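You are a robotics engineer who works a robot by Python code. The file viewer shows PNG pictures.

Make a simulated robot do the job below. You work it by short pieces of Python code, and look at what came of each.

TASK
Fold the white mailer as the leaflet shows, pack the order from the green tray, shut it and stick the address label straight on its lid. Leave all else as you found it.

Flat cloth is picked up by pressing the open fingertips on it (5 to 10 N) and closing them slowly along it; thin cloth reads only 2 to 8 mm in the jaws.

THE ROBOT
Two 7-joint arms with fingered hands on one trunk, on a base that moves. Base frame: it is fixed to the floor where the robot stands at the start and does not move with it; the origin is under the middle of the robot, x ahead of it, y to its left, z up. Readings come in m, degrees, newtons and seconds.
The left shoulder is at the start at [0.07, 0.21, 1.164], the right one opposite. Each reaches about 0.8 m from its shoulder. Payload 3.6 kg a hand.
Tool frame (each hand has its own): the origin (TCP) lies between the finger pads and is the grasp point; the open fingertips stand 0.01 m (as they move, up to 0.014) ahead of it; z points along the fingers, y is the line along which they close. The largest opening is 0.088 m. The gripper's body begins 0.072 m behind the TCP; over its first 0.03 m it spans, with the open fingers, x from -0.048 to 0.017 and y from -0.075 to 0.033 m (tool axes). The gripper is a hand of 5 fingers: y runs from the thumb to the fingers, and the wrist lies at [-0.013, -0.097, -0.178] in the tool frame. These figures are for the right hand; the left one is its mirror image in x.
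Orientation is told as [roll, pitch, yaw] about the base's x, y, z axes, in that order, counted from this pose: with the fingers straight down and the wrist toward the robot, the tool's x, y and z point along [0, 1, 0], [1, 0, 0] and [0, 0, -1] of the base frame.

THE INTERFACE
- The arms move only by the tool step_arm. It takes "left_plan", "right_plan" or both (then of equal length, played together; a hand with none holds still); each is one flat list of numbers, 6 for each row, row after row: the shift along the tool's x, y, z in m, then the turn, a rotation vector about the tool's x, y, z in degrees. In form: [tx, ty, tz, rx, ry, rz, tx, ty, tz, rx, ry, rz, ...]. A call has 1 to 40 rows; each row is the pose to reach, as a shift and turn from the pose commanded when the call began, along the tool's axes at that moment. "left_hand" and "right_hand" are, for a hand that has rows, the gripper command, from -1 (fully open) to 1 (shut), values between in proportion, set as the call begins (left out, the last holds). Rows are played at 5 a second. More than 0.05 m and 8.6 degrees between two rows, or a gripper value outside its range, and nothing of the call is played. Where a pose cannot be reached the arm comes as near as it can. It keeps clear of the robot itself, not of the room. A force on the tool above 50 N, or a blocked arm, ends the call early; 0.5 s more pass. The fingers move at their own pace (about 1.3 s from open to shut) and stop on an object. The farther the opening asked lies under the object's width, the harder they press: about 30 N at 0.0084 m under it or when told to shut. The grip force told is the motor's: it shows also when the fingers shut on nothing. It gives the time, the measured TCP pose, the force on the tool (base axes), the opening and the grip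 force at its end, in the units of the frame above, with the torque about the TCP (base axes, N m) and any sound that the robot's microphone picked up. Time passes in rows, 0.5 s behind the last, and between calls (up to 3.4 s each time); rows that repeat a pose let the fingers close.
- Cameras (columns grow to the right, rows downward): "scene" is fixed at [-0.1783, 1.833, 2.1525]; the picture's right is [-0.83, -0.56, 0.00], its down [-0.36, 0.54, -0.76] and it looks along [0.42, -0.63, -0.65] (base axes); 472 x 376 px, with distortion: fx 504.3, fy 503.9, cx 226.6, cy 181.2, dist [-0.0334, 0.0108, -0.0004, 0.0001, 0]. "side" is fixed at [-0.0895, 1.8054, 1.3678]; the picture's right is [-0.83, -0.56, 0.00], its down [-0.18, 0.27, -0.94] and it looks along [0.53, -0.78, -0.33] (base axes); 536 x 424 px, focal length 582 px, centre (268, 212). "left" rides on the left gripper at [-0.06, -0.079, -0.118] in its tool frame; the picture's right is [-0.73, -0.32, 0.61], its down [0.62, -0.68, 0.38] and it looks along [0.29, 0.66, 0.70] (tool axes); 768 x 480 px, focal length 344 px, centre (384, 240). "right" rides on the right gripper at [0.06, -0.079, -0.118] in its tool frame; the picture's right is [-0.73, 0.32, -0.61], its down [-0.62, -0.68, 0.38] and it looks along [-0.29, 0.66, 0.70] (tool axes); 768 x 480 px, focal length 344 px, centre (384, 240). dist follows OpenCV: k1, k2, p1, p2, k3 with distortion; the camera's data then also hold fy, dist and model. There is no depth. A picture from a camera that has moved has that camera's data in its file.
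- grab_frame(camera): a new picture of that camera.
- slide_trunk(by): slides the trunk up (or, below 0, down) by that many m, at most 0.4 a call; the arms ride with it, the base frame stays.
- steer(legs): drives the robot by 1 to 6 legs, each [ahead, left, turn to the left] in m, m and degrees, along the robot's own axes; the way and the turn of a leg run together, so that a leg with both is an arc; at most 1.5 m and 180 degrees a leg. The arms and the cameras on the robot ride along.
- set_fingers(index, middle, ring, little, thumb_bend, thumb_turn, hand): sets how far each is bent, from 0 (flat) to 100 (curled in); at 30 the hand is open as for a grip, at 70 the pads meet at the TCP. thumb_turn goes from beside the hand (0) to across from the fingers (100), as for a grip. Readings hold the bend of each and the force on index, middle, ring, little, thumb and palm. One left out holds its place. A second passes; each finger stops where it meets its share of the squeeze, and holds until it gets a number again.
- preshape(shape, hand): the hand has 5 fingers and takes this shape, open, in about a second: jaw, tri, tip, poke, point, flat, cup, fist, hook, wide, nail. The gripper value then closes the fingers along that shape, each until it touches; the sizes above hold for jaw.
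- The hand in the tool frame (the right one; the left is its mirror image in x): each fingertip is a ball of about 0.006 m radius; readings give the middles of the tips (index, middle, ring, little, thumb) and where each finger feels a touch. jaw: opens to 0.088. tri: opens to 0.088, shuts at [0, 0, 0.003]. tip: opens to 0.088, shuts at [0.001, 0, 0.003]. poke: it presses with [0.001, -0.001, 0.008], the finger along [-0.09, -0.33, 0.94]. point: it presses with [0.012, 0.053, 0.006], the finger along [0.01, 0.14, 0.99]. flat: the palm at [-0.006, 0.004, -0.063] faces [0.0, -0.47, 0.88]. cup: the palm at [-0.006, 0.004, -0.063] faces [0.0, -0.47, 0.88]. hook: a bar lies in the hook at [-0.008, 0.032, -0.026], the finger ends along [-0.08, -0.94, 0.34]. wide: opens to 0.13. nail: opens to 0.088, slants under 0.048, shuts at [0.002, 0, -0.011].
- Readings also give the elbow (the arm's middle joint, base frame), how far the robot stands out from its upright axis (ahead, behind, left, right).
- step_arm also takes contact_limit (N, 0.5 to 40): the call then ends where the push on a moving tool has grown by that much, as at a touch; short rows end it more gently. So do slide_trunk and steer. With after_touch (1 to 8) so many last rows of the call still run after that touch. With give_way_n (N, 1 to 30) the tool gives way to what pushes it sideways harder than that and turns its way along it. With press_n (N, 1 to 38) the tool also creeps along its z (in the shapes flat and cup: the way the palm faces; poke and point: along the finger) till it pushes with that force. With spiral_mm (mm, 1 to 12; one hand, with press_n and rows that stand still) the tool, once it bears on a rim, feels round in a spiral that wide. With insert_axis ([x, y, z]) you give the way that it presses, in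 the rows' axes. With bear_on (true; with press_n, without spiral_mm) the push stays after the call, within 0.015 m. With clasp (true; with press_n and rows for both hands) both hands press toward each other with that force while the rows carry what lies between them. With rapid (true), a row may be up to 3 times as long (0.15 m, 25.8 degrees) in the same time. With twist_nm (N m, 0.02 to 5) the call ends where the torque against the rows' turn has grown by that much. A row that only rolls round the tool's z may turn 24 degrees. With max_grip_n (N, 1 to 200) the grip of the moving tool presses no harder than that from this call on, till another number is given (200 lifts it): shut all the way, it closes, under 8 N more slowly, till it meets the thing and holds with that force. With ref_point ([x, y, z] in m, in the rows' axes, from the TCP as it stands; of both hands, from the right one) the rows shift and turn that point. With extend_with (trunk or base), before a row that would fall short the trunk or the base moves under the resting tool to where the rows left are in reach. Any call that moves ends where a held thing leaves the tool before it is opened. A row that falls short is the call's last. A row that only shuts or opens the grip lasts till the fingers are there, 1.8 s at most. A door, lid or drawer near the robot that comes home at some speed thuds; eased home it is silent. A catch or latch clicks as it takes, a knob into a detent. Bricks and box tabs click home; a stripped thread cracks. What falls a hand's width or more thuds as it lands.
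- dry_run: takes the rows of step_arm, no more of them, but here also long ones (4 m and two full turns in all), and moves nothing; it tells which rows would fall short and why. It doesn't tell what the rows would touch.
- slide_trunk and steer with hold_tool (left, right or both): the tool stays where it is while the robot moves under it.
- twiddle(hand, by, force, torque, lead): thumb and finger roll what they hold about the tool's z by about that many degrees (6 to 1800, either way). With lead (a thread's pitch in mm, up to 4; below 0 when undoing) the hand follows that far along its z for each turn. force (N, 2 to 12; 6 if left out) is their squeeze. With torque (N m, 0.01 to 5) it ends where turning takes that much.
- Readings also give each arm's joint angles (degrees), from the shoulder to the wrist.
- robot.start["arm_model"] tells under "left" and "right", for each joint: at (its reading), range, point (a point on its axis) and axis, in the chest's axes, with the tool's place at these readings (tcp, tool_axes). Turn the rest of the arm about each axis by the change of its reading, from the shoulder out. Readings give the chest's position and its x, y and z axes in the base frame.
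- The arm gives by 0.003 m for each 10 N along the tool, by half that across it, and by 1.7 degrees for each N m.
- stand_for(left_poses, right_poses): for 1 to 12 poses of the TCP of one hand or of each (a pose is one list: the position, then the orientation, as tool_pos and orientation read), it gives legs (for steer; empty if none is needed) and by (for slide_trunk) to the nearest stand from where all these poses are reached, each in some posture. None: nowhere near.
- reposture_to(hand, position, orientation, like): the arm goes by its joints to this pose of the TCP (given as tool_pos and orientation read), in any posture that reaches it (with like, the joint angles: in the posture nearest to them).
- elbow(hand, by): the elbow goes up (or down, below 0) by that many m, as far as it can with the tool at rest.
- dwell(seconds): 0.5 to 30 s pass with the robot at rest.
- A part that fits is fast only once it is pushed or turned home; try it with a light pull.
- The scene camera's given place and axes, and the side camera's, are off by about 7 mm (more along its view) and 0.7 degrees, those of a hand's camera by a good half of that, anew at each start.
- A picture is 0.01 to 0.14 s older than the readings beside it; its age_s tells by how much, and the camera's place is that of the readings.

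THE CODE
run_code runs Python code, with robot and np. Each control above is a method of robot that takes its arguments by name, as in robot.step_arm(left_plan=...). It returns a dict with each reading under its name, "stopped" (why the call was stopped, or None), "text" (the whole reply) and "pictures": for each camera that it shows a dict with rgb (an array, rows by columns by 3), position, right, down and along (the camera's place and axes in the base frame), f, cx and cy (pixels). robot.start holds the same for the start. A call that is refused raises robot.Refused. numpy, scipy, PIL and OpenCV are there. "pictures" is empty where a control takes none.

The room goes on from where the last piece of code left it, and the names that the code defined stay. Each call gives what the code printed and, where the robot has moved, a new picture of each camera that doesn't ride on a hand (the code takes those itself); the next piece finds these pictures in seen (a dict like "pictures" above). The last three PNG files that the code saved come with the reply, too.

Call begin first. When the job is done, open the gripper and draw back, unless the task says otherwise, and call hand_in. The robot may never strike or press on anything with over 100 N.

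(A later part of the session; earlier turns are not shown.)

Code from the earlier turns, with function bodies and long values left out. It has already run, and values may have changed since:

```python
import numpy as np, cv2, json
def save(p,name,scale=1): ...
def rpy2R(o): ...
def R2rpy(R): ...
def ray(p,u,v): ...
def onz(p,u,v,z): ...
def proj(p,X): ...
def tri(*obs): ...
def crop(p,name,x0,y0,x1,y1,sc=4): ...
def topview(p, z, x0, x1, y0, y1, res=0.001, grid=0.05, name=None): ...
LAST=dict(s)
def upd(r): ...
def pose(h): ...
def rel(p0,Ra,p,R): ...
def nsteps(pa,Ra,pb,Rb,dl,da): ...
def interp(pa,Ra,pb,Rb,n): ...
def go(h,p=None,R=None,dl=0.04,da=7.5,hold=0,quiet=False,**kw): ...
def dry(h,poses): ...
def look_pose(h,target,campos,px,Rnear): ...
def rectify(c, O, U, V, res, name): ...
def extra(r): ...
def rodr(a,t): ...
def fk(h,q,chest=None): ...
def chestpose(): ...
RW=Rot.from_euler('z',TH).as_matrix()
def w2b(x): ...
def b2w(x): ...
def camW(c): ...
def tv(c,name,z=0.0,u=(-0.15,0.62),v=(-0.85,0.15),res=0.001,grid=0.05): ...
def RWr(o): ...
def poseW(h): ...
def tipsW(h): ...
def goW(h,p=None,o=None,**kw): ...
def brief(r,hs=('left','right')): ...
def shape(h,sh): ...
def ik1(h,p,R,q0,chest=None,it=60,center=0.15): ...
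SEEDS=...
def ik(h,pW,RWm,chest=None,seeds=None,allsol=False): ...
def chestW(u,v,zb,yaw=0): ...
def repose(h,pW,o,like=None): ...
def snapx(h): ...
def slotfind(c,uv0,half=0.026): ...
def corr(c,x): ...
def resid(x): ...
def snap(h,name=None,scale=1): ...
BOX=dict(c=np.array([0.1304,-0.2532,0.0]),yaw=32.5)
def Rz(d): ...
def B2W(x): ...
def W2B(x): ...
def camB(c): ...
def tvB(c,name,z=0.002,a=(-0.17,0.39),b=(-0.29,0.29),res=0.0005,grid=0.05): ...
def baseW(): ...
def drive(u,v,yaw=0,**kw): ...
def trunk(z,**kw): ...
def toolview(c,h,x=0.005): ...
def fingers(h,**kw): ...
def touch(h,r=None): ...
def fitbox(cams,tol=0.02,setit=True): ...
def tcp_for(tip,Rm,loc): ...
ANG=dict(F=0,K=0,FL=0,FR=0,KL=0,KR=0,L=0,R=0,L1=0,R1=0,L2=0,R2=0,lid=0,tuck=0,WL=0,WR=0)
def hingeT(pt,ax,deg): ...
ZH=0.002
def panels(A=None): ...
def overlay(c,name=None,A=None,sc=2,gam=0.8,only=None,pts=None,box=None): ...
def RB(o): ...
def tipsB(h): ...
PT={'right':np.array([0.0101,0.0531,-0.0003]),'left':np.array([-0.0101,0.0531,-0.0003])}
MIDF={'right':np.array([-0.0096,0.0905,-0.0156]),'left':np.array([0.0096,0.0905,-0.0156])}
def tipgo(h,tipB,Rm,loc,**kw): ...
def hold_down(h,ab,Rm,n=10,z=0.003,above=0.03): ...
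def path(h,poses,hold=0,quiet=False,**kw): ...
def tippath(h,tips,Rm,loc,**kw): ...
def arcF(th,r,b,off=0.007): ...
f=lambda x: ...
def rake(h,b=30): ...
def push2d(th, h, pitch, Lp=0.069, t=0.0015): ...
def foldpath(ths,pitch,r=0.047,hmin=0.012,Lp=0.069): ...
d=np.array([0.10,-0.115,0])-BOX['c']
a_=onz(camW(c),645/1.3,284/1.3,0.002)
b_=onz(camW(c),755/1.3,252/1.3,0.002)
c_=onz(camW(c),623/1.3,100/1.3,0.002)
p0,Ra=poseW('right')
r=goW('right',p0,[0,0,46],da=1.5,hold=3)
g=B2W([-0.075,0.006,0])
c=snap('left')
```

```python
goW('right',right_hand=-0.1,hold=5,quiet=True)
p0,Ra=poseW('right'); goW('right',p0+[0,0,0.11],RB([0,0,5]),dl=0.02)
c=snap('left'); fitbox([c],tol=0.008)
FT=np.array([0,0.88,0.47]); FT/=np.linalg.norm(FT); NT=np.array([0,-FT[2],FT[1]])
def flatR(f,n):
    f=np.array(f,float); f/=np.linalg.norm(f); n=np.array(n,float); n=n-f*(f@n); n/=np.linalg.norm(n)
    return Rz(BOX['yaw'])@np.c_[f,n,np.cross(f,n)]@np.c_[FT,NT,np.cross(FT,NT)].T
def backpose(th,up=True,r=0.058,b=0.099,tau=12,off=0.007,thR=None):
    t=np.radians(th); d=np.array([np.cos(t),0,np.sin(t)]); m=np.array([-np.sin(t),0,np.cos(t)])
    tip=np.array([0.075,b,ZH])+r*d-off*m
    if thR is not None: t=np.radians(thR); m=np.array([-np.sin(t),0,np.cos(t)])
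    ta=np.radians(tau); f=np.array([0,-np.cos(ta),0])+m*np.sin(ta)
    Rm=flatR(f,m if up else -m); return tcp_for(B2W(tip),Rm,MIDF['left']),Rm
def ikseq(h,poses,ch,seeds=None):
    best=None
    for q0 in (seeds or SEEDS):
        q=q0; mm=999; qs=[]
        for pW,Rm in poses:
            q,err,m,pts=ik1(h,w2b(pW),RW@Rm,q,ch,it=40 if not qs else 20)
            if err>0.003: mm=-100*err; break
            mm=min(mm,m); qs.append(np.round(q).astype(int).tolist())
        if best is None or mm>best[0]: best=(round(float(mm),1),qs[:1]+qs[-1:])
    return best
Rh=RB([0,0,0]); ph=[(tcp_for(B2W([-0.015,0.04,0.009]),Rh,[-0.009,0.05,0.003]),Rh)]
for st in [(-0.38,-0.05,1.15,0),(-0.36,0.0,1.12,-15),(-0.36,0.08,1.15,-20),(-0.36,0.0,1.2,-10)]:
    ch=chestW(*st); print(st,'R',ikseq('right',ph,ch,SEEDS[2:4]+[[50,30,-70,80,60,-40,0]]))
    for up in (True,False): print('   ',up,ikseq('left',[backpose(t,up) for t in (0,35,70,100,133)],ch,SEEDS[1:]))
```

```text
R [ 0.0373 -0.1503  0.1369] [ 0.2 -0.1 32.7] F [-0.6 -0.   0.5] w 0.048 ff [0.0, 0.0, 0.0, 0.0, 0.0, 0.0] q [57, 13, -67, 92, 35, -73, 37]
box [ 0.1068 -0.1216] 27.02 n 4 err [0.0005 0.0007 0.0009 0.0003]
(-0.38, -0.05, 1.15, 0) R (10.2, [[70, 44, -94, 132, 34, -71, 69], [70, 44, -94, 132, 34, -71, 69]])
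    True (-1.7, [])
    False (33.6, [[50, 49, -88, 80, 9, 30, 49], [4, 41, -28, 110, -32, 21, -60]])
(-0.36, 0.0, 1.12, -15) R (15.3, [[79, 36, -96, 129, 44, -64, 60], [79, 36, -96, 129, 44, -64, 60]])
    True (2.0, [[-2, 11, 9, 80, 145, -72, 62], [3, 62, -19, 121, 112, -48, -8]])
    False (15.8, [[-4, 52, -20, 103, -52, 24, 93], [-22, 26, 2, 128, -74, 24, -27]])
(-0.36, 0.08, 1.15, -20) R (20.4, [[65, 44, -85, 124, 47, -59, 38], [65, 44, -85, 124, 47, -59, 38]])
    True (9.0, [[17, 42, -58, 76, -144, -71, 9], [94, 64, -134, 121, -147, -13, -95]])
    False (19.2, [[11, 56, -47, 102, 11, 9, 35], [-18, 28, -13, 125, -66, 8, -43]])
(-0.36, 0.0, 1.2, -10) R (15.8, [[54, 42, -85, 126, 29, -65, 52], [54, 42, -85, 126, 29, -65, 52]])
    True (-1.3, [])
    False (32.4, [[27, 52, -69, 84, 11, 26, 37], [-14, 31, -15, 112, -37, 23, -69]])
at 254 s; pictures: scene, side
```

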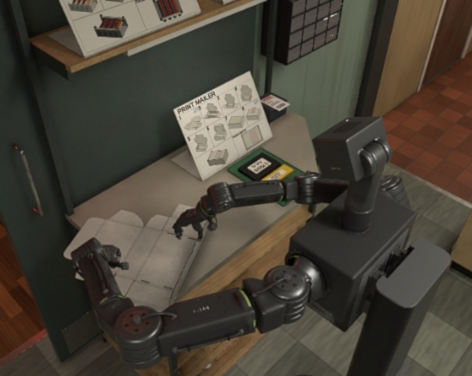

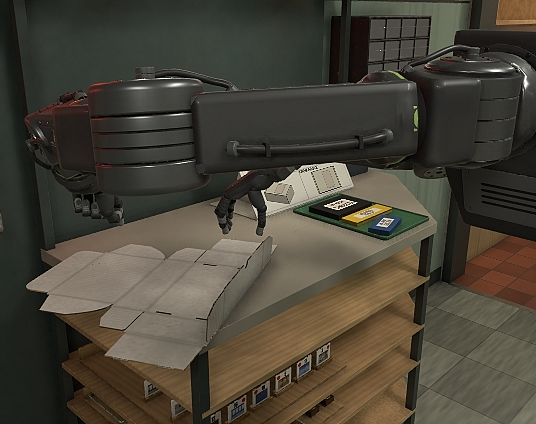

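```python
Rh=RB([0,0,8]); ph=[(tcp_for(B2W([-0.012,0.04,0.009]),Rh,[-0.009,0.05,0.003]),Rh)]
for st in [(-0.38,-0.02,1.2,-8),(-0.38,0.03,1.22,-10),(-0.40,0.05,1.2,-10),(-0.42,0.0,1.18,-10),(-0.38,0.06,1.25,-15)]:
    ch=chestW(*st); print(st,'R',ikseq('right',ph,ch,[[50,30,-70,80,60,-40,0]]))
    print('   ',ikseq('left',[backpose(t,False,tau=20) for t in (0,35,70,100,133)],ch,[[27,52,-69,84,11,26,37],[50,49,-88,80,9,30,49]]))
```

```text
(-0.38, -0.02, 1.2, -8) R (21.3, [[55, 41, -83, 121, 35, -60, 42], [55, 41, -83, 121, 35, -60, 42]])
    (36.9, [[29, 44, -68, 68, 9, 41, 37], [0, 45, -28, 107, -26, 22, -68]])
(-0.38, 0.03, 1.22, -10) R (26.1, [[50, 46, -79, 118, 39, -54, 32], [50, 46, -79, 118, 39, -54, 32]])
    (39.0, [[30, 39, -71, 65, 16, 39, 30], [2, 40, -32, 105, -23, 18, -75]])
(-0.4, 0.05, 1.2, -10) R (28.1, [[54, 48, -78, 116, 46, -53, 28], [54, 48, -78, 116, 46, -53, 28]])
    (39.3, [[31, 37, -67, 66, 10, 35, 36], [7, 38, -34, 105, -35, 15, -62]])
(-0.42, 0.0, 1.18, -10) R (24.8, [[62, 39, -83, 113, 45, -56, 35], [62, 39, -83, 113, 45, -56, 35]])
    (39.6, [[37, 43, -74, 65, 15, 40, 38], [9, 47, -33, 104, -21, 18, -68]])
(-0.38, 0.06, 1.25, -15) R (32.6, [[48, 42, -79, 110, 42, -48, 22], [48, 42, -79, 110, 42, -48, 22]])
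    (40.8, [[23, 35, -62, 59, 12, 40, 29], [-4, 34, -26, 102, -28, 20, -77]])
at 254 s; pictures: none, as the robot has not moved
```

```python
drive(-0.39,0.05,-13); trunk(1.24)
shape('left','flat'); rake('right')
pW,Rm=backpose(0,False,tau=20,b=0.33,off=-0.06)
repose('left',pW,Rm,like=[23,45,-62,80,12,30,29])
locR=np.array(LAST['right_fingertips'][1])
tipgo('right',[-0.012,0.04,0.12],Rh,locR,hold=2)
c=snap('right'); fitbox([c],tol=0.008,setit=False); overlay(c,'r.png',sc=1.3)
print(dry('left',[(w2b(p),RW@R) for p,R in [backpose(0,False,tau=20,b=0.33,off=0.03),backpose(0,False,tau=20,off=0.03)]+[backpose(t,False,tau=20) for t in range(0,136,15)]])['text'])
```

```text
base [ -0.387   0.044 -12.7  ] []
chest z 1.241 []
left flat [3.0, 7.0, 6.0, 18.0, 33.0, 12.0] [[-0.0096, 0.0793, -0.0188], [0.0091, 0.0817, -0.01], [0.0278, 0.0772, -0.0155], [0.0452, 0.0554, -0.0233], [-0.0349, 0.0474, -0.0394]]
right [30.0, 30.0, 30.0, 31.0, 74.0, 20.0] [[0.0053, 0.0487, 0.0023], [-0.0087, 0.0504, 0.0022], [-0.0233, 0.0509, 0.0007], [-0.0393, 0.0471, -0.0148], [0.0336, 0.0474, -0.0406]]
L [ 0.0423  0.2718 -0.0168] [ -0.1 -48.2 -62.8] F [-0.4 -0.4 -0.6] w 0.0001 ff [0.0, 0.0, 0.0, 0.1, 0.0, 0.0] q [-2, 72, -53, 84, 23, 56, 25]
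R [ 0.0305 -0.1144  0.1244] [ 0.2 -0.1 34.7] F [-1.1  0.4 -0.4] w 0.0364 ff [0.1, 0.0, 0.1, 0.0, 0.0, 0.1] q [53, 45, -66, 124, 52, -67, 26]
box [ 0.107  -0.1218] 26.67 n 3 err [0.0014 0.0014 0.0004]
every row is in reach
left fingertips at the last pose, as now bent (base frame): [[0.601, 1.142, 0.888], [0.588, 1.13, 0.898], [0.576, 1.133, 0.913], [0.562, 1.15, 0.932], [0.614, 1.185, 0.879]]
at 268 s; pictures: scene, side, r.png
```

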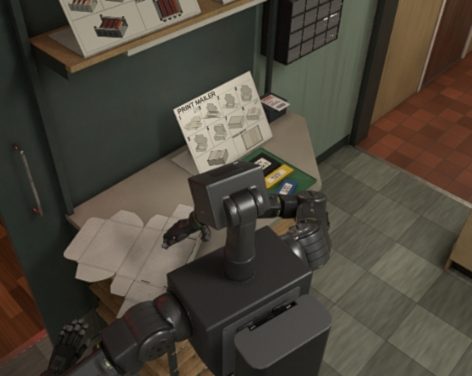

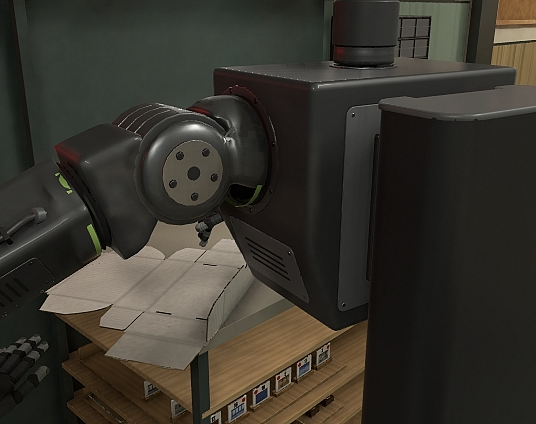

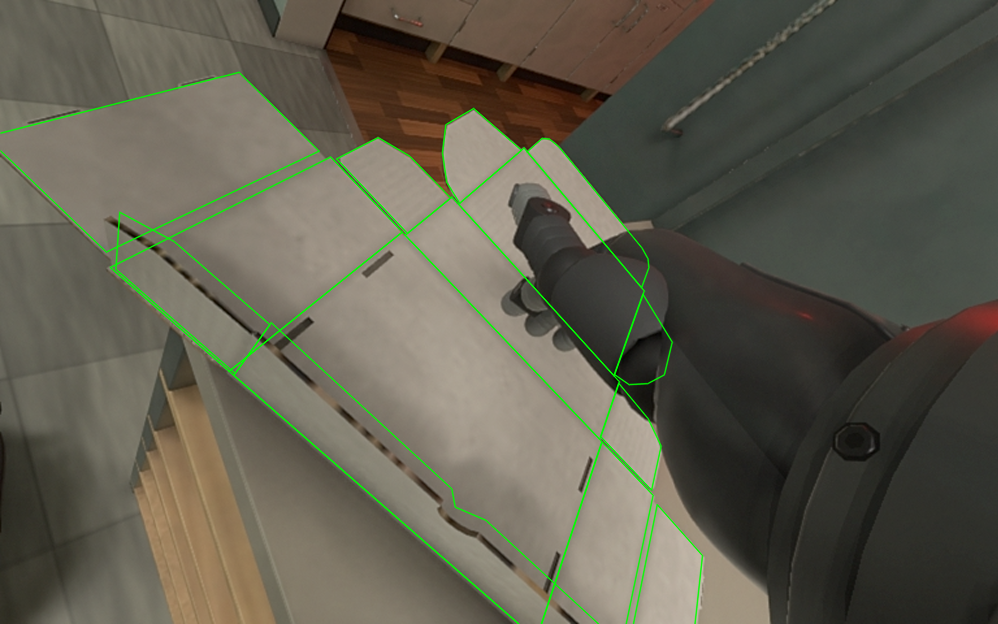

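```python
ANG['F']=82
def hold_down(h,ab,Rm,n=10,z=0.003,above=0.03,fi=0):
    loc=np.array(LAST[h+'_fingertips'][fi])
    tipgo(h,[ab[0],ab[1],z+0.006+above],Rm,loc,quiet=True,dl=0.025)
    tipgo(h,[ab[0],ab[1],z+0.006+0.008],Rm,loc,quiet=True,dl=0.012)
    r=tipgo(h,[ab[0],ab[1],z-0.002],Rm,loc,dl=0.003,contact_limit=2,quiet=True)
    r=goW(h,hold=6,press_n=n,bear_on=True); print('holder tip',tipsB(h)[fi]); return r
hold_down('right',[-0.012,0.04],Rh,n=20,fi=1)
path('left',[backpose(0,False,tau=20,b=0.33,off=0.03),backpose(0,False,tau=20,b=0.16,off=0.025)],hold=1)
pW,Rm=backpose(0,False,tau=20,off=0.022); goW('left',pW,Rm,dl=0.008,contact_limit=3); print(tipsW('left'))
r=path('left',[backpose(t,False,tau=20) for t in range(-10,46,5)],contact_limit=12,hold=2); brief(r,('right',)); print(tipsB('left'),touch('left'))
c=snap('right'); overlay(c,'r.png',dict(K=45),sc=1.3);
```

```text
R [ 0.029  -0.1135  0.0106] [-0.1 -2.5 34.7] F [-2.5 -1.7 19.9] w 0.0364 ff [0.1, 19.1, 0.1, 0.0, 0.8, 0.1] q [41, 43, -72, 113, 38, -50, 23]
holder tip [-0.016   0.0404  0.01  ]
L [ 0.0448  0.2704 -0.0735] [ -0.2 -48.6 -63. ] F [-0.1 -0.   0.6] w 0.0001 ff [0.0, 0.0, 0.1, 0.1, 0.0, 0.1] q [3, 60, -55, 68, 16, 62, 28]
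  >> stopped in row 4 (right hand): the held thing left the tool; the commanded pose is now the measured one
L [ 0.1519  0.066  -0.0974] [ -0.4 -48.1 -62.8] F [ 0.2 -0.2  0.1] w 0.0001 ff [0.0, 0.0, 0.0, 0.1, 0.0, 0.0] q [25, 32, -61, 53, 6, 44, 34]
[[ 0.1617  0.0264 -0.0236]
 [ 0.1818  0.0285 -0.0203]
 [ 0.1944  0.0425 -0.0225]
 [ 0.2027  0.069  -0.0306]
 [ 0.1227  0.0491 -0.0357]]
L [ 0.1903  0.0879 -0.0239] [  56.1  -31.1 -100.9] F [ 2.1  0.6 -3.3] w 0.0001 ff [0.0, 4.2, 0.1, 0.0, 0.1, 0.0] q [18, 40, -47, 75, -5, 30, -1]
R [ 0.0297 -0.1117  0.0104] [ 0.  -2.7 35. ] F [-5.1 -1.4 18.5] w 0.0363 ff [0.1, 19.9, 0.1, 0.0, 0.0, 0.0] q [41, 43, -72, 113, 38, -50, 23]
[[ 0.1106  0.1082  0.0207]
 [ 0.1188  0.1011  0.0386]
 [ 0.1356  0.1091  0.0482]
 [ 0.1546  0.1275  0.0559]
 [ 0.102   0.1463 -0.0048]] [None, [0.0091, 0.0856, -0.0333], None, None, None]
at 291 s; pictures: scene, side, r.png
```

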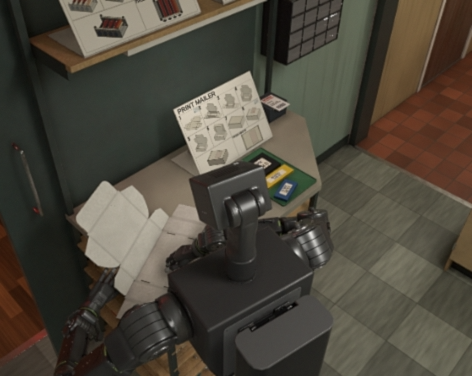

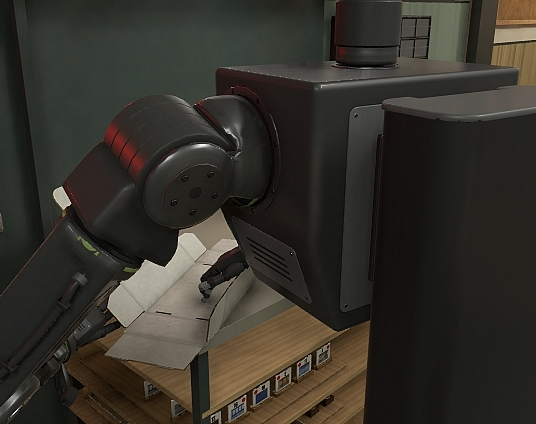

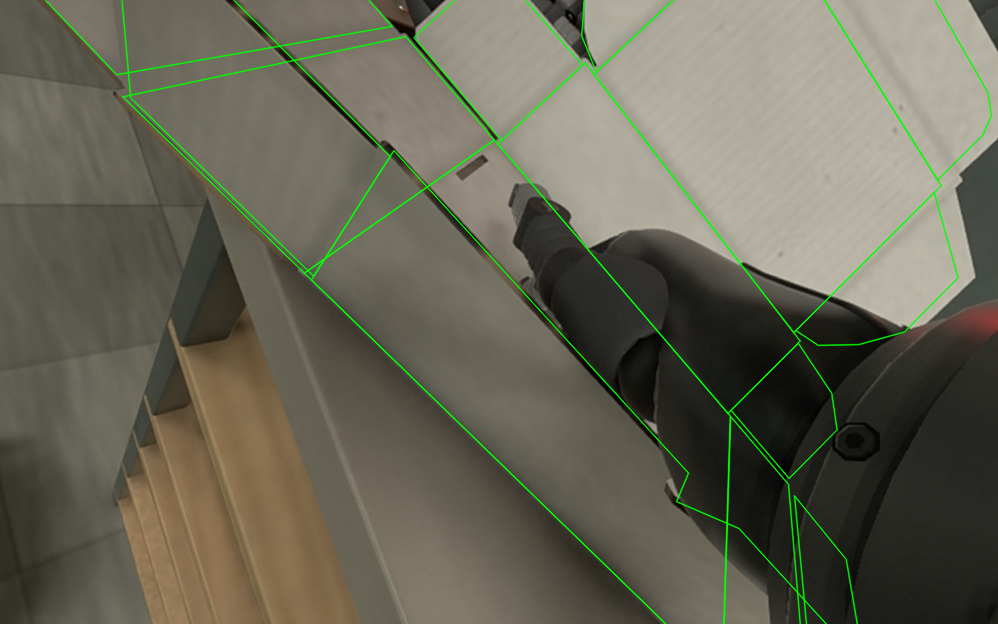

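```python
r=path('left',[backpose(t,False,tau=20,r=0.056) for t in range(50,106,5)],contact_limit=12,hold=2); brief(r,('right',)); print(tipsB('left'),touch('left'))
c=snap('right'); overlay(c,'r.png',dict(K=105),sc=1.3);
c=snap('side'); overlay(c,'s.png',dict(K=105),sc=3,box=(40,120,320,400));
```

```text
L [0.1696 0.0769 0.0705] [ 100.8   11.  -109.7] F [3.8 0.4 1.9] w 0.0001 ff [0.0, 3.6, 0.1, 0.1, 0.0, 0.0] q [4, 38, -30, 95, -22, 22, -49]
R [ 0.0294 -0.1122  0.0105] [ 0.  -2.7 35. ] F [-3.2 -1.2 19.4] w 0.0363 ff [0.1, 19.7, 0.0, 0.0, 0.0, 0.0] q [41, 43, -72, 113, 38, -50, 23]
[[0.0778 0.108  0.0421]
 [0.0681 0.1    0.0589]
 [0.0674 0.1077 0.0784]
 [0.0694 0.128  0.0976]
 [0.0959 0.1458 0.0214]] [None, [0.0085, 0.0854, -0.0323], None, None, None]
at 297 s; pictures: scene, side, r.png, s.png
```

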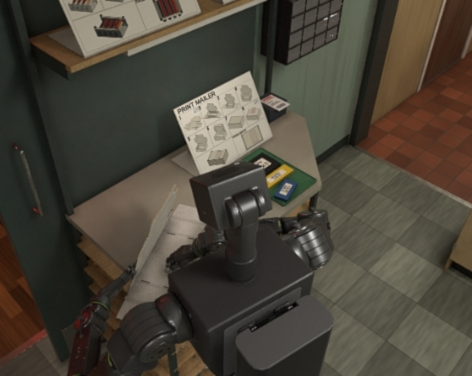

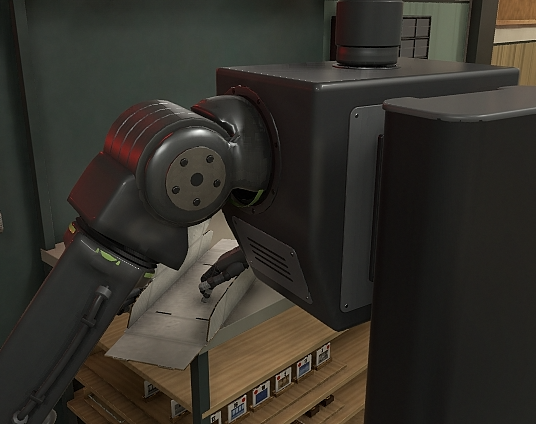

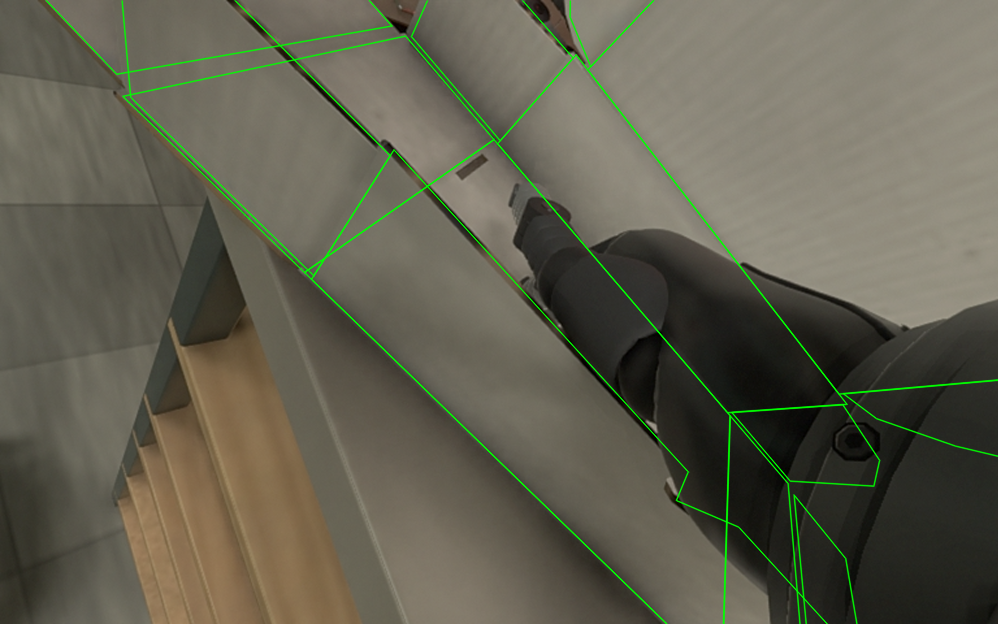

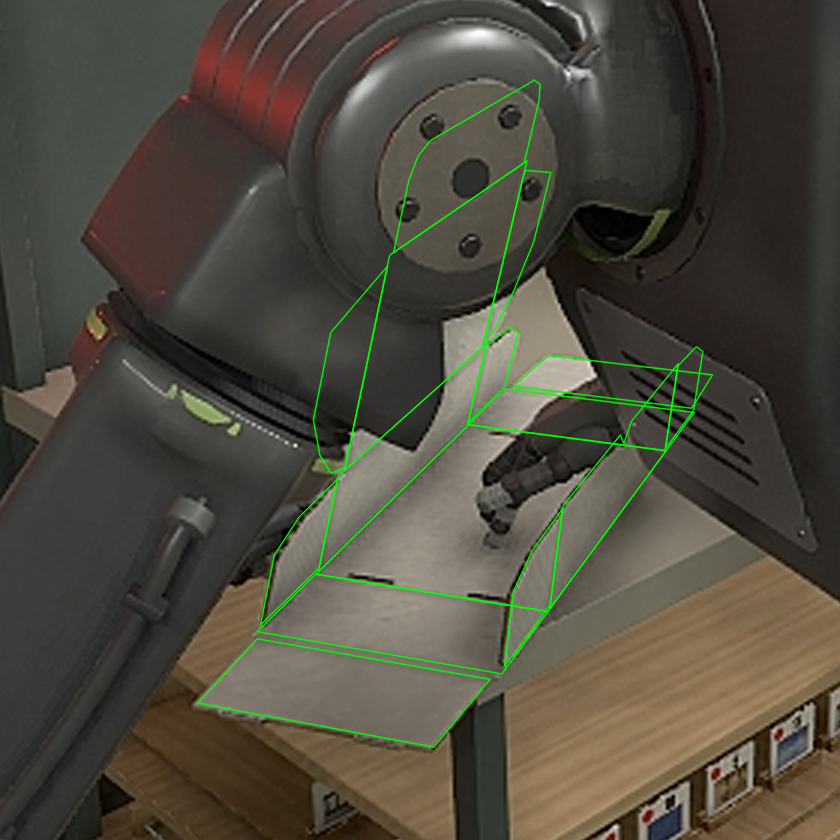

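```python
r=path('left',[backpose(t,False,tau=20,r=0.055) for t in range(109,138,4)],contact_limit=10,hold=4); brief(r,('right',)); print(tipsB('left')[1],touch('left'))
c=snap('side'); overlay(c,'s.png',dict(K=137),sc=3,box=(80,180,320,380));
r=path('left',[backpose(t,False,tau=20,r=0.055) for t in range(132,64,-5)],hold=4)
c=snap('side'); overlay(c,'s2.png',dict(K=92),sc=3,box=(80,180,320,380));
c=snap('scene'); overlay(c,'r.png',dict(K=92),sc=4,box=(80,150,260,330));
```

```text
L [0.1276 0.0544 0.096 ] [ 126.    32.7 -100.1] F [1.1 4.1 3.6] w 0.0001 ff [0.0, 5.1, 0.0, 0.0, 0.0, 0.0] q [-4, 33, -24, 102, -36, 22, -73]
R [ 0.0295 -0.1126  0.0104] [-0.1 -2.5 34.8] F [-2.7 -1.8 18.4] w 0.0364 ff [0.1, 18.8, 0.1, 0.0, 0.0, 0.0] q [41, 43, -72, 113, 38, -50, 23]
[0.0398 0.0978 0.0471] [None, [0.0108, 0.0921, -0.0206], None, None, None]
L [0.1885 0.0876 0.0067] [  73.4  -16.7 -108.9] F [-0.7 -0.3  0. ] w 0.0001 ff [0.0, 0.0, 0.0, 0.0, 0.0, 0.1] q [14, 41, -42, 82, -10, 26, -19]
at 304 s; pictures: scene, side, s.png, s2.png, r.png
```

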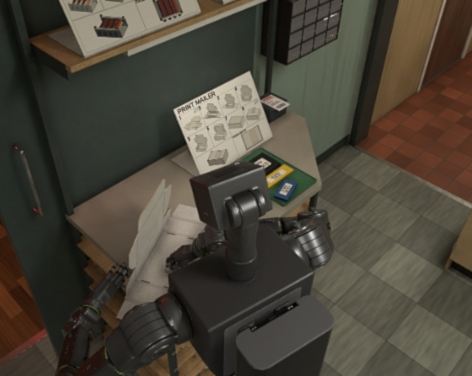

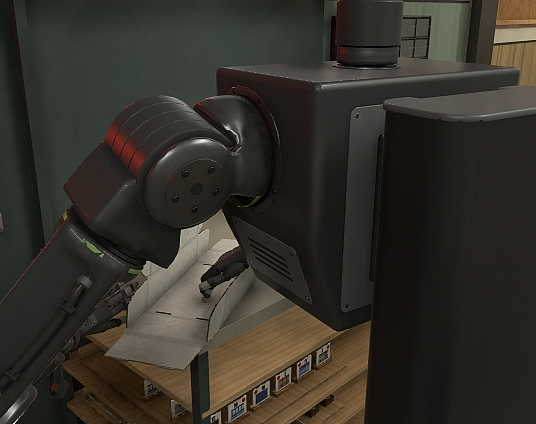

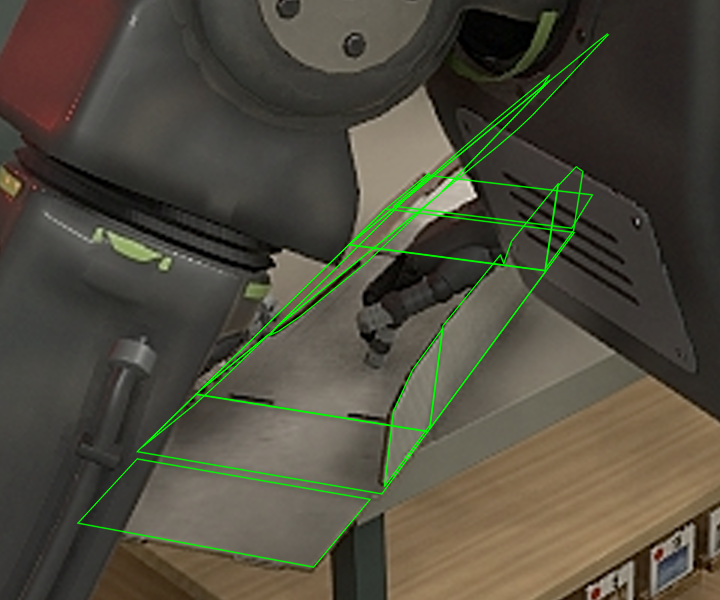

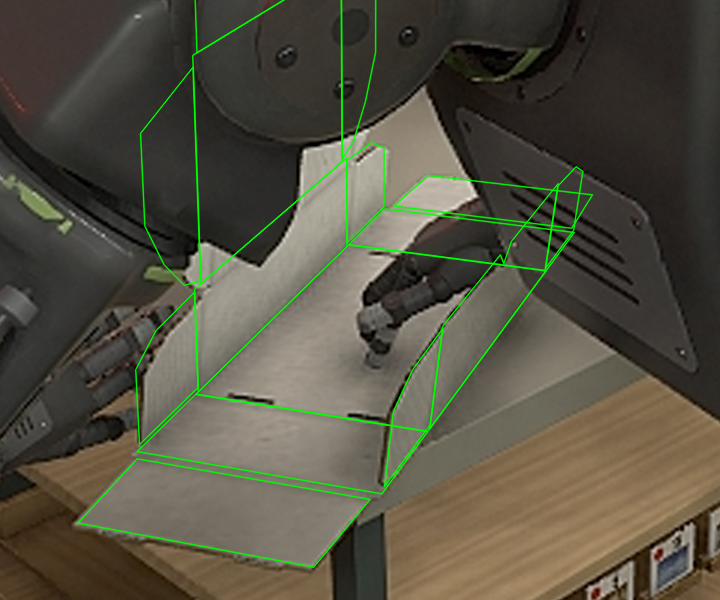

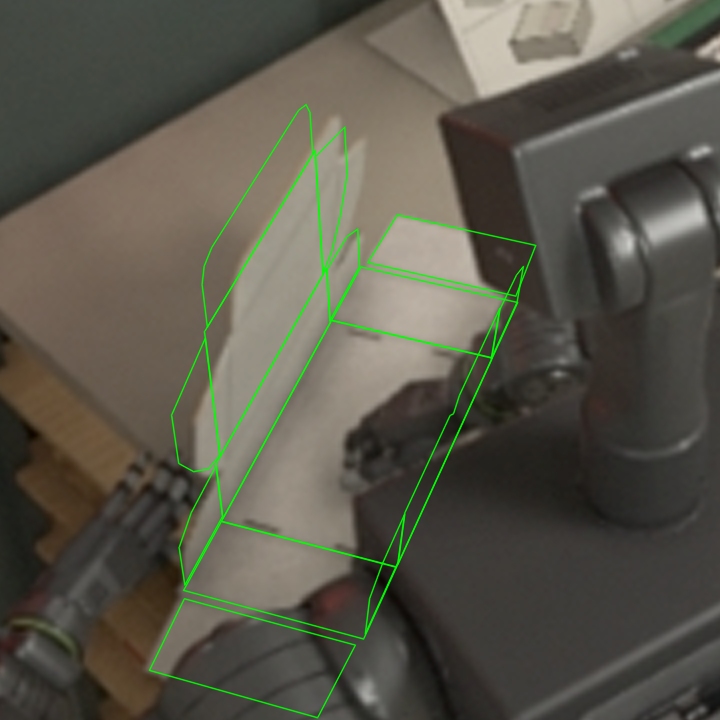

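```python
def edgefit(c,key,rng_,pan,idx,A=None,n=40,show=False):
    g=cv2.GaussianBlur(c['rgb'].astype(np.float32).mean(2),(0,0),0.7); cb=camB(c); out=[]
    for a in rng_:
        X=panels({**(A or {}),key:a})[pan][1]; sc=[]
        for i,j in idx:
            P=X[i]+np.linspace(0.1,0.9,n)[:,None]*(X[j]-X[i]); uv=proj(cb,P); t=uv[-1]-uv[0]; nn=np.array([-t[1],t[0]])/np.linalg.norm(t)
            ok=(uv[:,0]>2)&(uv[:,0]<g.shape[1]-3)&(uv[:,1]>2)&(uv[:,1]<g.shape[0]-3)
            if ok.sum()<3: continue
            S=lambda d: cv2.remap(g,(uv[ok,0]+d*nn[0]).astype(np.float32)[None],(uv[ok,1]+d*nn[1]).astype(np.float32)[None],cv2.INTER_LINEAR)[0]
            sc+=list(np.minimum(np.abs(S(1.5)-S(0))+np.abs(S(-1.5)-S(0)),40))
        out.append(np.mean(sc) if sc else 0)
    out=np.array(out); k=np.argsort(-out)[:3]
    return [(float(rng_[i]),round(float(out[i]),1)) for i in k]
c1=snap('side')
path('left',[backpose(67,False,tau=20,b=0.2,off=0.03),backpose(30,False,tau=0,b=0.3,off=-0.06)])
upd(robot.dwell(seconds=20))
c2=snap('side')
for c in (c1,c2): print('K',edgefit(c,'K',np.arange(80,110,0.5),'KL',[(1,2),(2,3)]),'F',edgefit(c,'F',np.arange(70,100,0.5),'FL',[(1,2),(2,3),(3,4)]))
overlay(c2,'s2.png',dict(K=95),sc=3,box=(80,180,320,380));
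```

```text
L [0.042  0.2628 0.0294] [ 33.1 -24.4 -77.9] F [-1.1  0.9  0.3] w 0.0001 ff [0.0, 0.0, 0.0, 0.0, 0.0, 0.1] q [-51, 72, 4, 117, 25, 15, -8]
K [(96.0, 39.7), (96.5, 39.5), (97.0, 39.3)] F [(83.0, 39.9), (83.5, 39.9), (82.5, 39.4)]
K [(96.0, 38.8), (96.5, 38.2), (99.0, 37.3)] F [(82.5, 39.8), (83.0, 39.1), (82.0, 38.9)]
at 327 s; pictures: scene, side, s2.png
```

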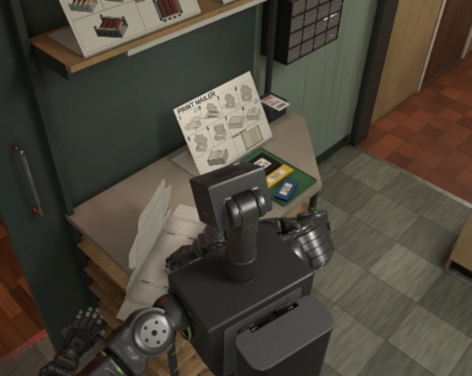

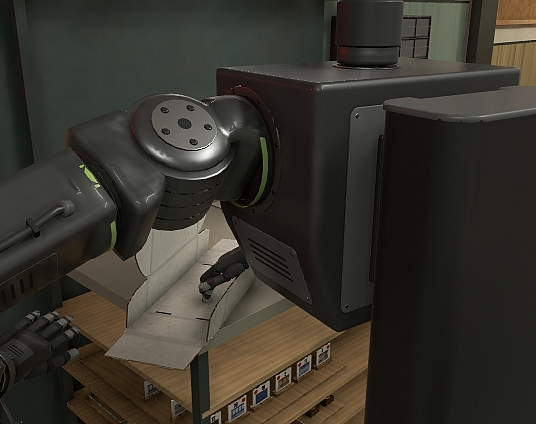

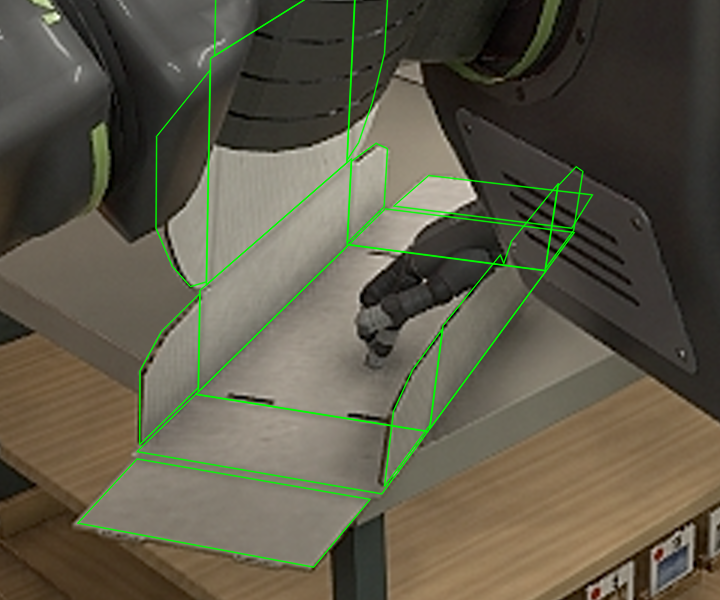

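```python
ANG.update(K=96,F=83,lid=6)
class Stop(Exception): pass
def chk(r,allow=False):
    e=[l for l in extra(r) if ('stopped' in l or 'out of reach' in l) and not (allow and 'force on the tool changed' in l)]
    if e: raise Stop(str(e))
    return r
def lift(h,dz,dl=0.02):
    p0,Ra=poseW(h); tgt=p0+[0,0,dz]
    for k in range(3):
        r=goW(h,tgt,Ra,dl=dl,quiet=True)
        if np.linalg.norm(poseW(h)[0]-tgt)<0.008: break
    return r
shape('left','point')
lift('right',0.10)
Rr=RB([0,-15,10])
chk(tipgo('right',[-0.125,0.0,0.11],Rr,locR))
Rl=RB([0,0,-90])
repose('left',tcp_for(B2W([-0.02,0.2,0.14]),Rl,PT['left']),Rl,like=[50,55,-70,100,70,-40,0])
fp=foldpath(np.arange(80,138,4),-15,r=0.046); tips=[[-0.075+x,0.0,ZH+h] for x,h in fp]
print(dry('right',[(w2b(tcp_for(B2W(t),Rr,locR)),RW@Rr) for t in [[-0.125,0,0.05]]+tips[::4]])['text'])
c=snap('left'); fitbox([c],tol=0.008,setit=False); overlay(c,'l.png',sc=1.3);
```

```text
left point [25.0, 96.0, 96.0, 94.0, 94.0, 54.0] [[-0.0127, 0.0571, -0.0024], [0.0075, -0.0068, -0.0433], [0.021, -0.0103, -0.0467], [0.0324, -0.0098, -0.0494], [-0.0163, 0.0288, -0.0232]]
R [-0.0456 -0.2056  0.1012] [ -0.1 -14.8  37.1] F [-0.8 -0.5  0.2] w 0.0361 ff [0.0, 0.0, 0.0, 0.0, 0.0, 0.1] q [34, 78, -63, 135, 50, -27, 16]
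L [-0.0129  0.0991  0.1384] [ -0.4   0.  -63. ] F [-0.8 -0.1  0.6] w 0.0806 ff [0.0, 0.1, 0.0, 0.0, 0.1, 0.0] q [44, 68, -60, 144, 56, -60, 24]
every row is in reach
right fingertips at the last pose, as now bent (base frame): [[0.521, 1.025, 0.891], [0.528, 1.011, 0.89], [0.534, 0.999, 0.893], [0.534, 0.983, 0.908], [0.496, 1.043, 0.931]]
box [ 0.1069 -0.1195] 27.05 n 3 err [0.0013 0.001  0.0003]
at 335 s; pictures: scene, side, l.png
```

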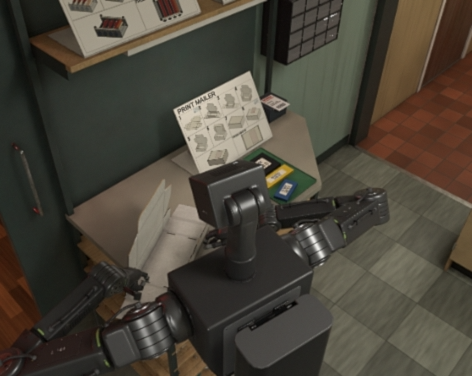

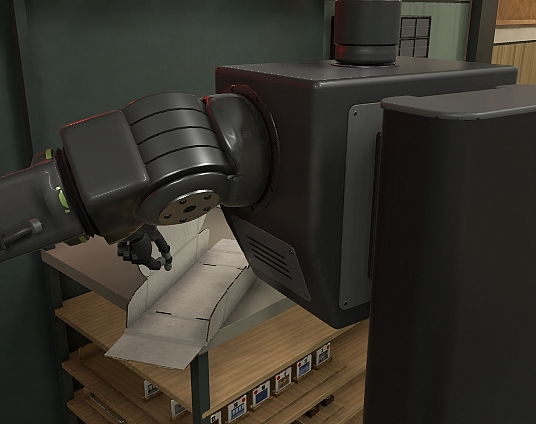

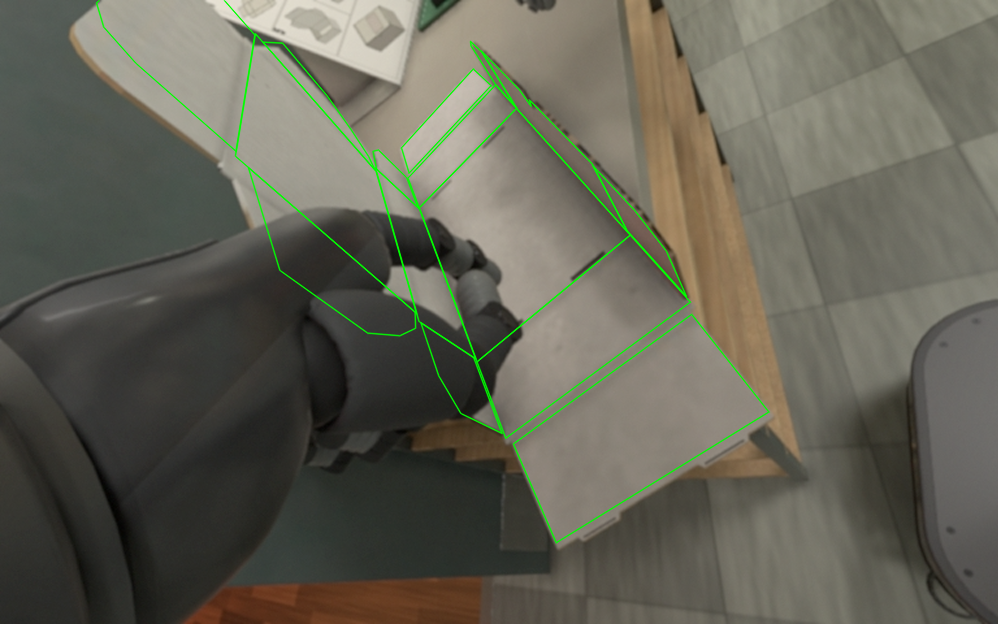

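```python
ANG['lid']=11
drive(-0.48,-0.04,-5)
chk(tipgo('left',[-0.02,0.16,0.10],Rl,PT['left']))
chk(tipgo('left',[-0.004,0.088,0.05],Rl,PT['left'],dl=0.02))
hold_down('left',[-0.004,0.088],Rl,n=15,above=0.02)
tips=[[-0.075+x,0.04,ZH+h] for x,h in fp]
chk(tipgo('right',[-0.125,0.04,0.05],Rr,locR))
r=tippath('right',tips,Rr,locR,contact_limit=12,hold=2); print(tipsB('right')[1],tips[-1])
c=snap('side'); print(edgefit(c,'F',np.arange(120,145,0.5),'FL',[(1,2),(2,3),(3,4)])); overlay(c,'s.png',dict(F=135),sc=3,box=(80,180,320,380));
r=tippath('right',tips[::-1][1::2]+[np.array(tips[0])+[-0.04,0,0.01]],Rr,locR,hold=2)
c=snap('side'); print(edgefit(c,'F',np.arange(80,105,0.5),'FL',[(1,2),(2,3),(3,4)])); overlay(c,'s2.png',dict(F=92),sc=3,box=(80,180,320,380));
```

```text
base [-0.477 -0.037 -5.4  ] []
L [-0.      0.0636  0.0999] [ -0.    0.3 -63.2] F [-0.1 -0.7 -0.3] w 0.0806 ff [0.0, 0.0, 0.1, 0.0, 0.0, 0.0] q [50, 56, -62, 114, 72, -56, -6]
L [0.0486 0.0069 0.05  ] [  0.2  -0.1 -63.2] F [ 0.6  0.2 -1. ] w 0.0806 ff [0.1, 0.0, 0.0, 0.1, 0.1, 0.1] q [50, 40, -65, 97, 67, -54, -10]
L [0.0497 0.0064 0.0046] [ -0.2  -1.6 -63.2] F [-2.3  6.1 14.2] w 0.0 ff [14.0, 0.1, 0.0, 0.0, 0.0, 0.0] q [46, 38, -66, 91, 67, -48, -16]
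holder tip [-0.0044  0.0865  0.0065]
R [-0.0656 -0.1668  0.0403] [ -0.  -15.2  37. ] F [0.3 0.5 0.1] w 0.0361 ff [0.0, 0.1, 0.1, 0.0, 0.0, 0.0] q [26, 53, -60, 125, 24, -41, 32]
R [ 0.001  -0.1304  0.029 ] [ -0.2 -15.1  36.9] F [-3.5 -2.2  3.6] w 0.0361 ff [0.0, 5.2, 0.3, 0.0, 0.0, 0.0] q [34, 40, -63, 110, 28, -41, 26]
[-0.051   0.0402  0.0379] [np.float64(-0.04770000000000259), 0.04, np.float64(0.038989663643484426)]
[(140.0, 40.0), (138.5, 40.0), (139.5, 40.0)]
R [-0.0739 -0.1679  0.043 ] [ -0.1 -14.7  37.1] F [0.3 0.9 0.2] w 0.0361 ff [0.0, 0.0, 0.1, 0.0, 0.0, 0.1] q [25, 54, -59, 126, 23, -42, 31]
[(98.5, 40.0), (99.0, 40.0), (99.5, 40.0)]
at 354 s; pictures: scene, side, s.png, s2.png
```

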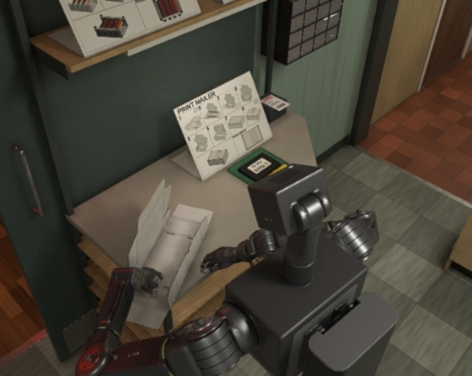

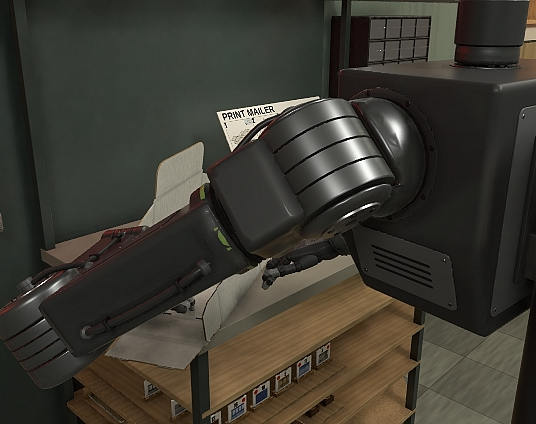

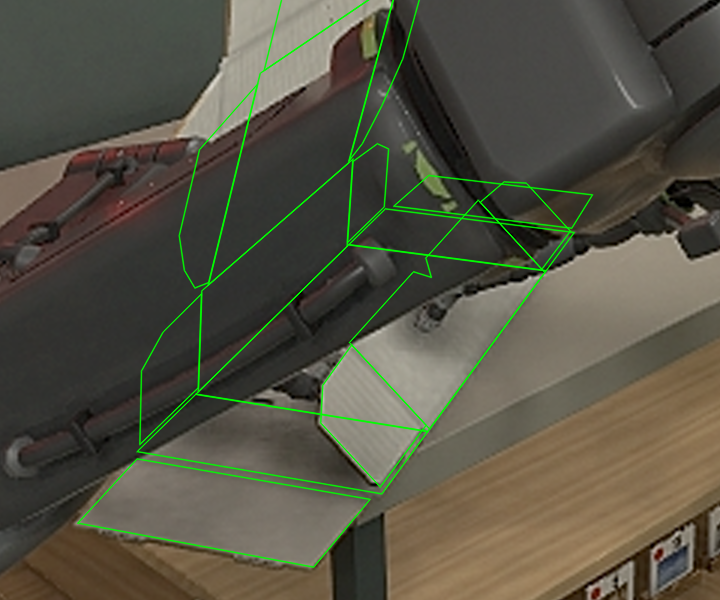

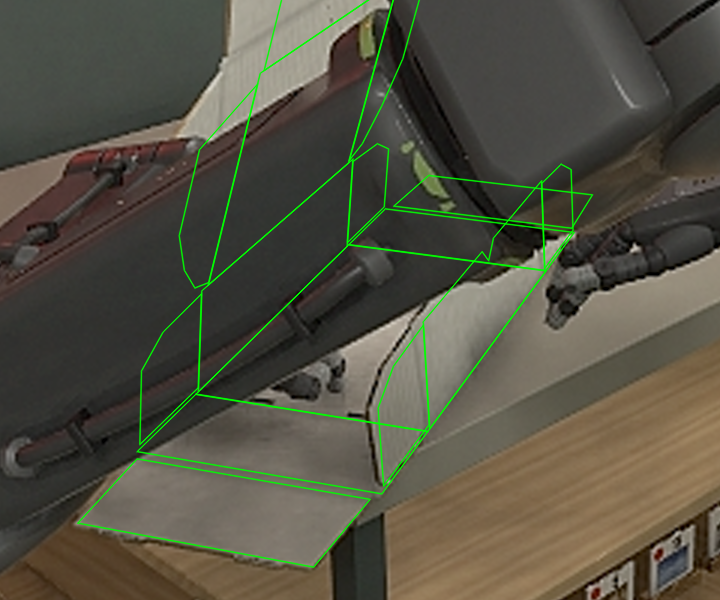

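```python
R0h=RB([0,0,0])
chk(tipgo('right',[-0.12,-0.03,0.10],R0h,locR,quiet=True))
chk(tipgo('right',[-0.04,-0.03,0.10],R0h,locR,quiet=True))
chk(tipgo('right',[-0.04,-0.03,0.058],R0h,locR,dl=0.012,quiet=True))
tipgo('right',[-0.0725,-0.03,0.058],R0h,locR,dl=0.005,hold=2); print(tipsB('right')[:3])
def EF(lo=75,hi=108):
    c=snap('side'); 
    return c
c=snap('side'); overlay(c,'s.png',dict(F=84),sc=5,box=(170,260,280,370));
tipgo('right',[-0.045,-0.03,0.06],R0h,locR,dl=0.008,hold=2)
c=snap('side'); overlay(c,'s2.png',dict(F=92),sc=5,box=(170,260,280,370));
```

```text
R [ 0.0087 -0.1957  0.0619] [ 0.1 -0.1 27.4] F [ 0.   0.4 -0.8] w 0.0371 ff [0.4, 0.0, 0.0, 0.1, 0.0, 0.1] q [43, 44, -60, 111, 42, -62, 27]
[[-0.0777 -0.0153  0.0587]
 [-0.0707 -0.0301  0.0584]
 [-0.0709 -0.0443  0.0623]]
R [ 0.0324 -0.183   0.0603] [-0.4  0.  26.9] F [ 0.2 -0.3  0.2] w 0.0367 ff [0.0, 0.0, 0.0, 0.0, 0.1, 0.0] q [45, 39, -60, 105, 41, -62, 26]
at 363 s; pictures: scene, side, s.png, s2.png
```

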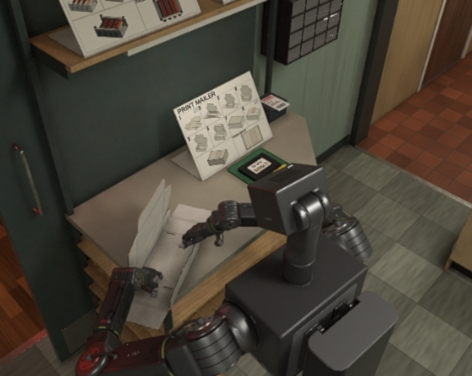

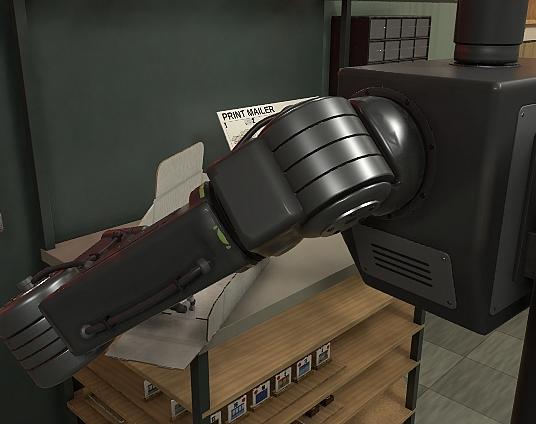

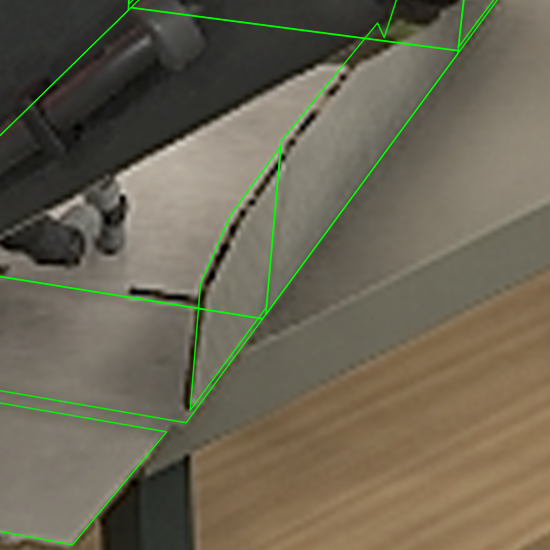

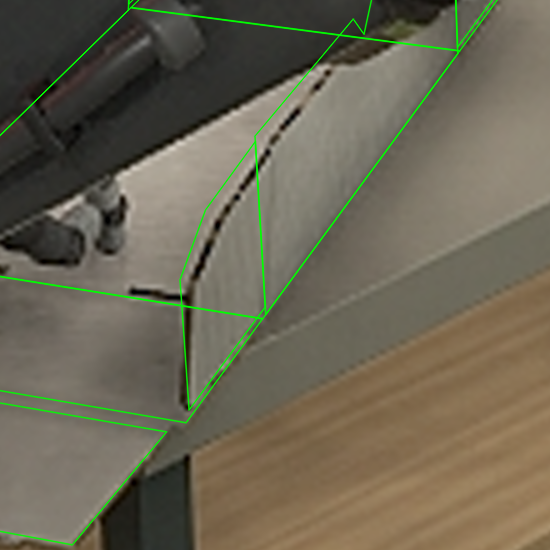

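```python
ANG['F']=88
hold_down('right',[0.008,-0.02],RB([0,0,0]),n=14,fi=1,above=0.035)
lift('left',0.03)
chk(tipgo('left',[-0.01,0.24,0.06],Rl,PT['left'],dl=0.025))
def stick(h):
    upd(robot.set_fingers(hand=h,index=4)); r=upd(robot.dwell(seconds=0.7)); print(r[h+'_bend'],r[h+'_fingertips']); return np.array(r[h+'_fingertips'][0])
locL=stick('left')
Re=RB([0,-12,-90])
def earpt(phi,sa,sb,r=0.05,z=0.035,off=0.0078):
    t=np.radians(phi); return np.array([sa*0.075-sa*r*np.sin(t)+sa*off*np.cos(t), sb*(0.113+r*np.cos(t)+off*np.sin(t)), z])
chk(tipgo('left',[0.10,0.23,0.035],Re,locL))
chk(tipgo('left',[0.095,0.165,0.035],Re,locL,dl=0.015))
r=tippath('left',[earpt(p,1,1) for p in range(-5,91,8)],Re,locL,contact_limit=6,hold=2); print(tipsB('left')[0],touch('left'))
c=snap('left'); overlay(c,'l.png',dict(KL=83),sc=1.3); c=snap('right'); overlay(c,'r.png',dict(KL=83),sc=1.3);
```

```text
R [ 0.0752 -0.1519  0.0117] [-0.1 -1.5 27. ] F [-3.5 -0.8 12.4] w 0.0367 ff [0.1, 13.2, 0.0, 0.0, 0.1, 0.0] q [46, 29, -63, 88, 38, -54, 23]
holder tip [ 0.0084 -0.0217  0.0094]
L [-0.0276  0.1364  0.0592] [  0.1   0.1 -62.7] F [-0.2  0.4 -0.3] w 0.0 ff [0.0, 0.0, 0.1, 0.1, 0.0, 0.0] q [39, 68, -60, 116, 77, -46, -18]
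[3.0, 100.0, 100.0, 100.0, 98.0, 87.0] [[-0.0083, 0.0783, -0.0161], [0.0078, -0.0061, -0.0481], [0.0216, -0.0076, -0.0524], [0.0315, -0.0078, -0.0559], [-0.0146, 0.027, -0.0231]]
L [0.0658 0.1999 0.0002] [ -0.2 -11.9 -63. ] F [0.1 0.8 0.1] w 0.0375 ff [0.0, 0.0, 0.1, 0.0, 0.0, 0.0] q [34, 57, -51, 80, 111, -44, -67]
L [0.0912 0.1383 0.0071] [ -0.1 -12.3 -63.1] F [-0.1  0.4  0.7] w 0.0375 ff [0.1, 0.0, 0.0, 0.1, 0.0, 0.0] q [41, 50, -56, 79, 104, -42, -58]
L [0.0599 0.1163 0.0036] [ -0.3 -12.1 -61.6] F [ 3.   2.1 -0.3] w 0.0372 ff [4.2, 0.0, 0.1, 0.0, 0.1, 0.0] q [38, 54, -59, 89, 96, -35, -47]
  >> stopped in row 7 (left hand): the force on the tool changed by as much as was asked; the commanded pose now lies on the row's line, as far along as the tool got
[0.0542 0.1598 0.0364] [[-0.0187, 0.0834, -0.0169], None, None, None, None]
at 382 s; pictures: scene, side, l.png, r.png
```

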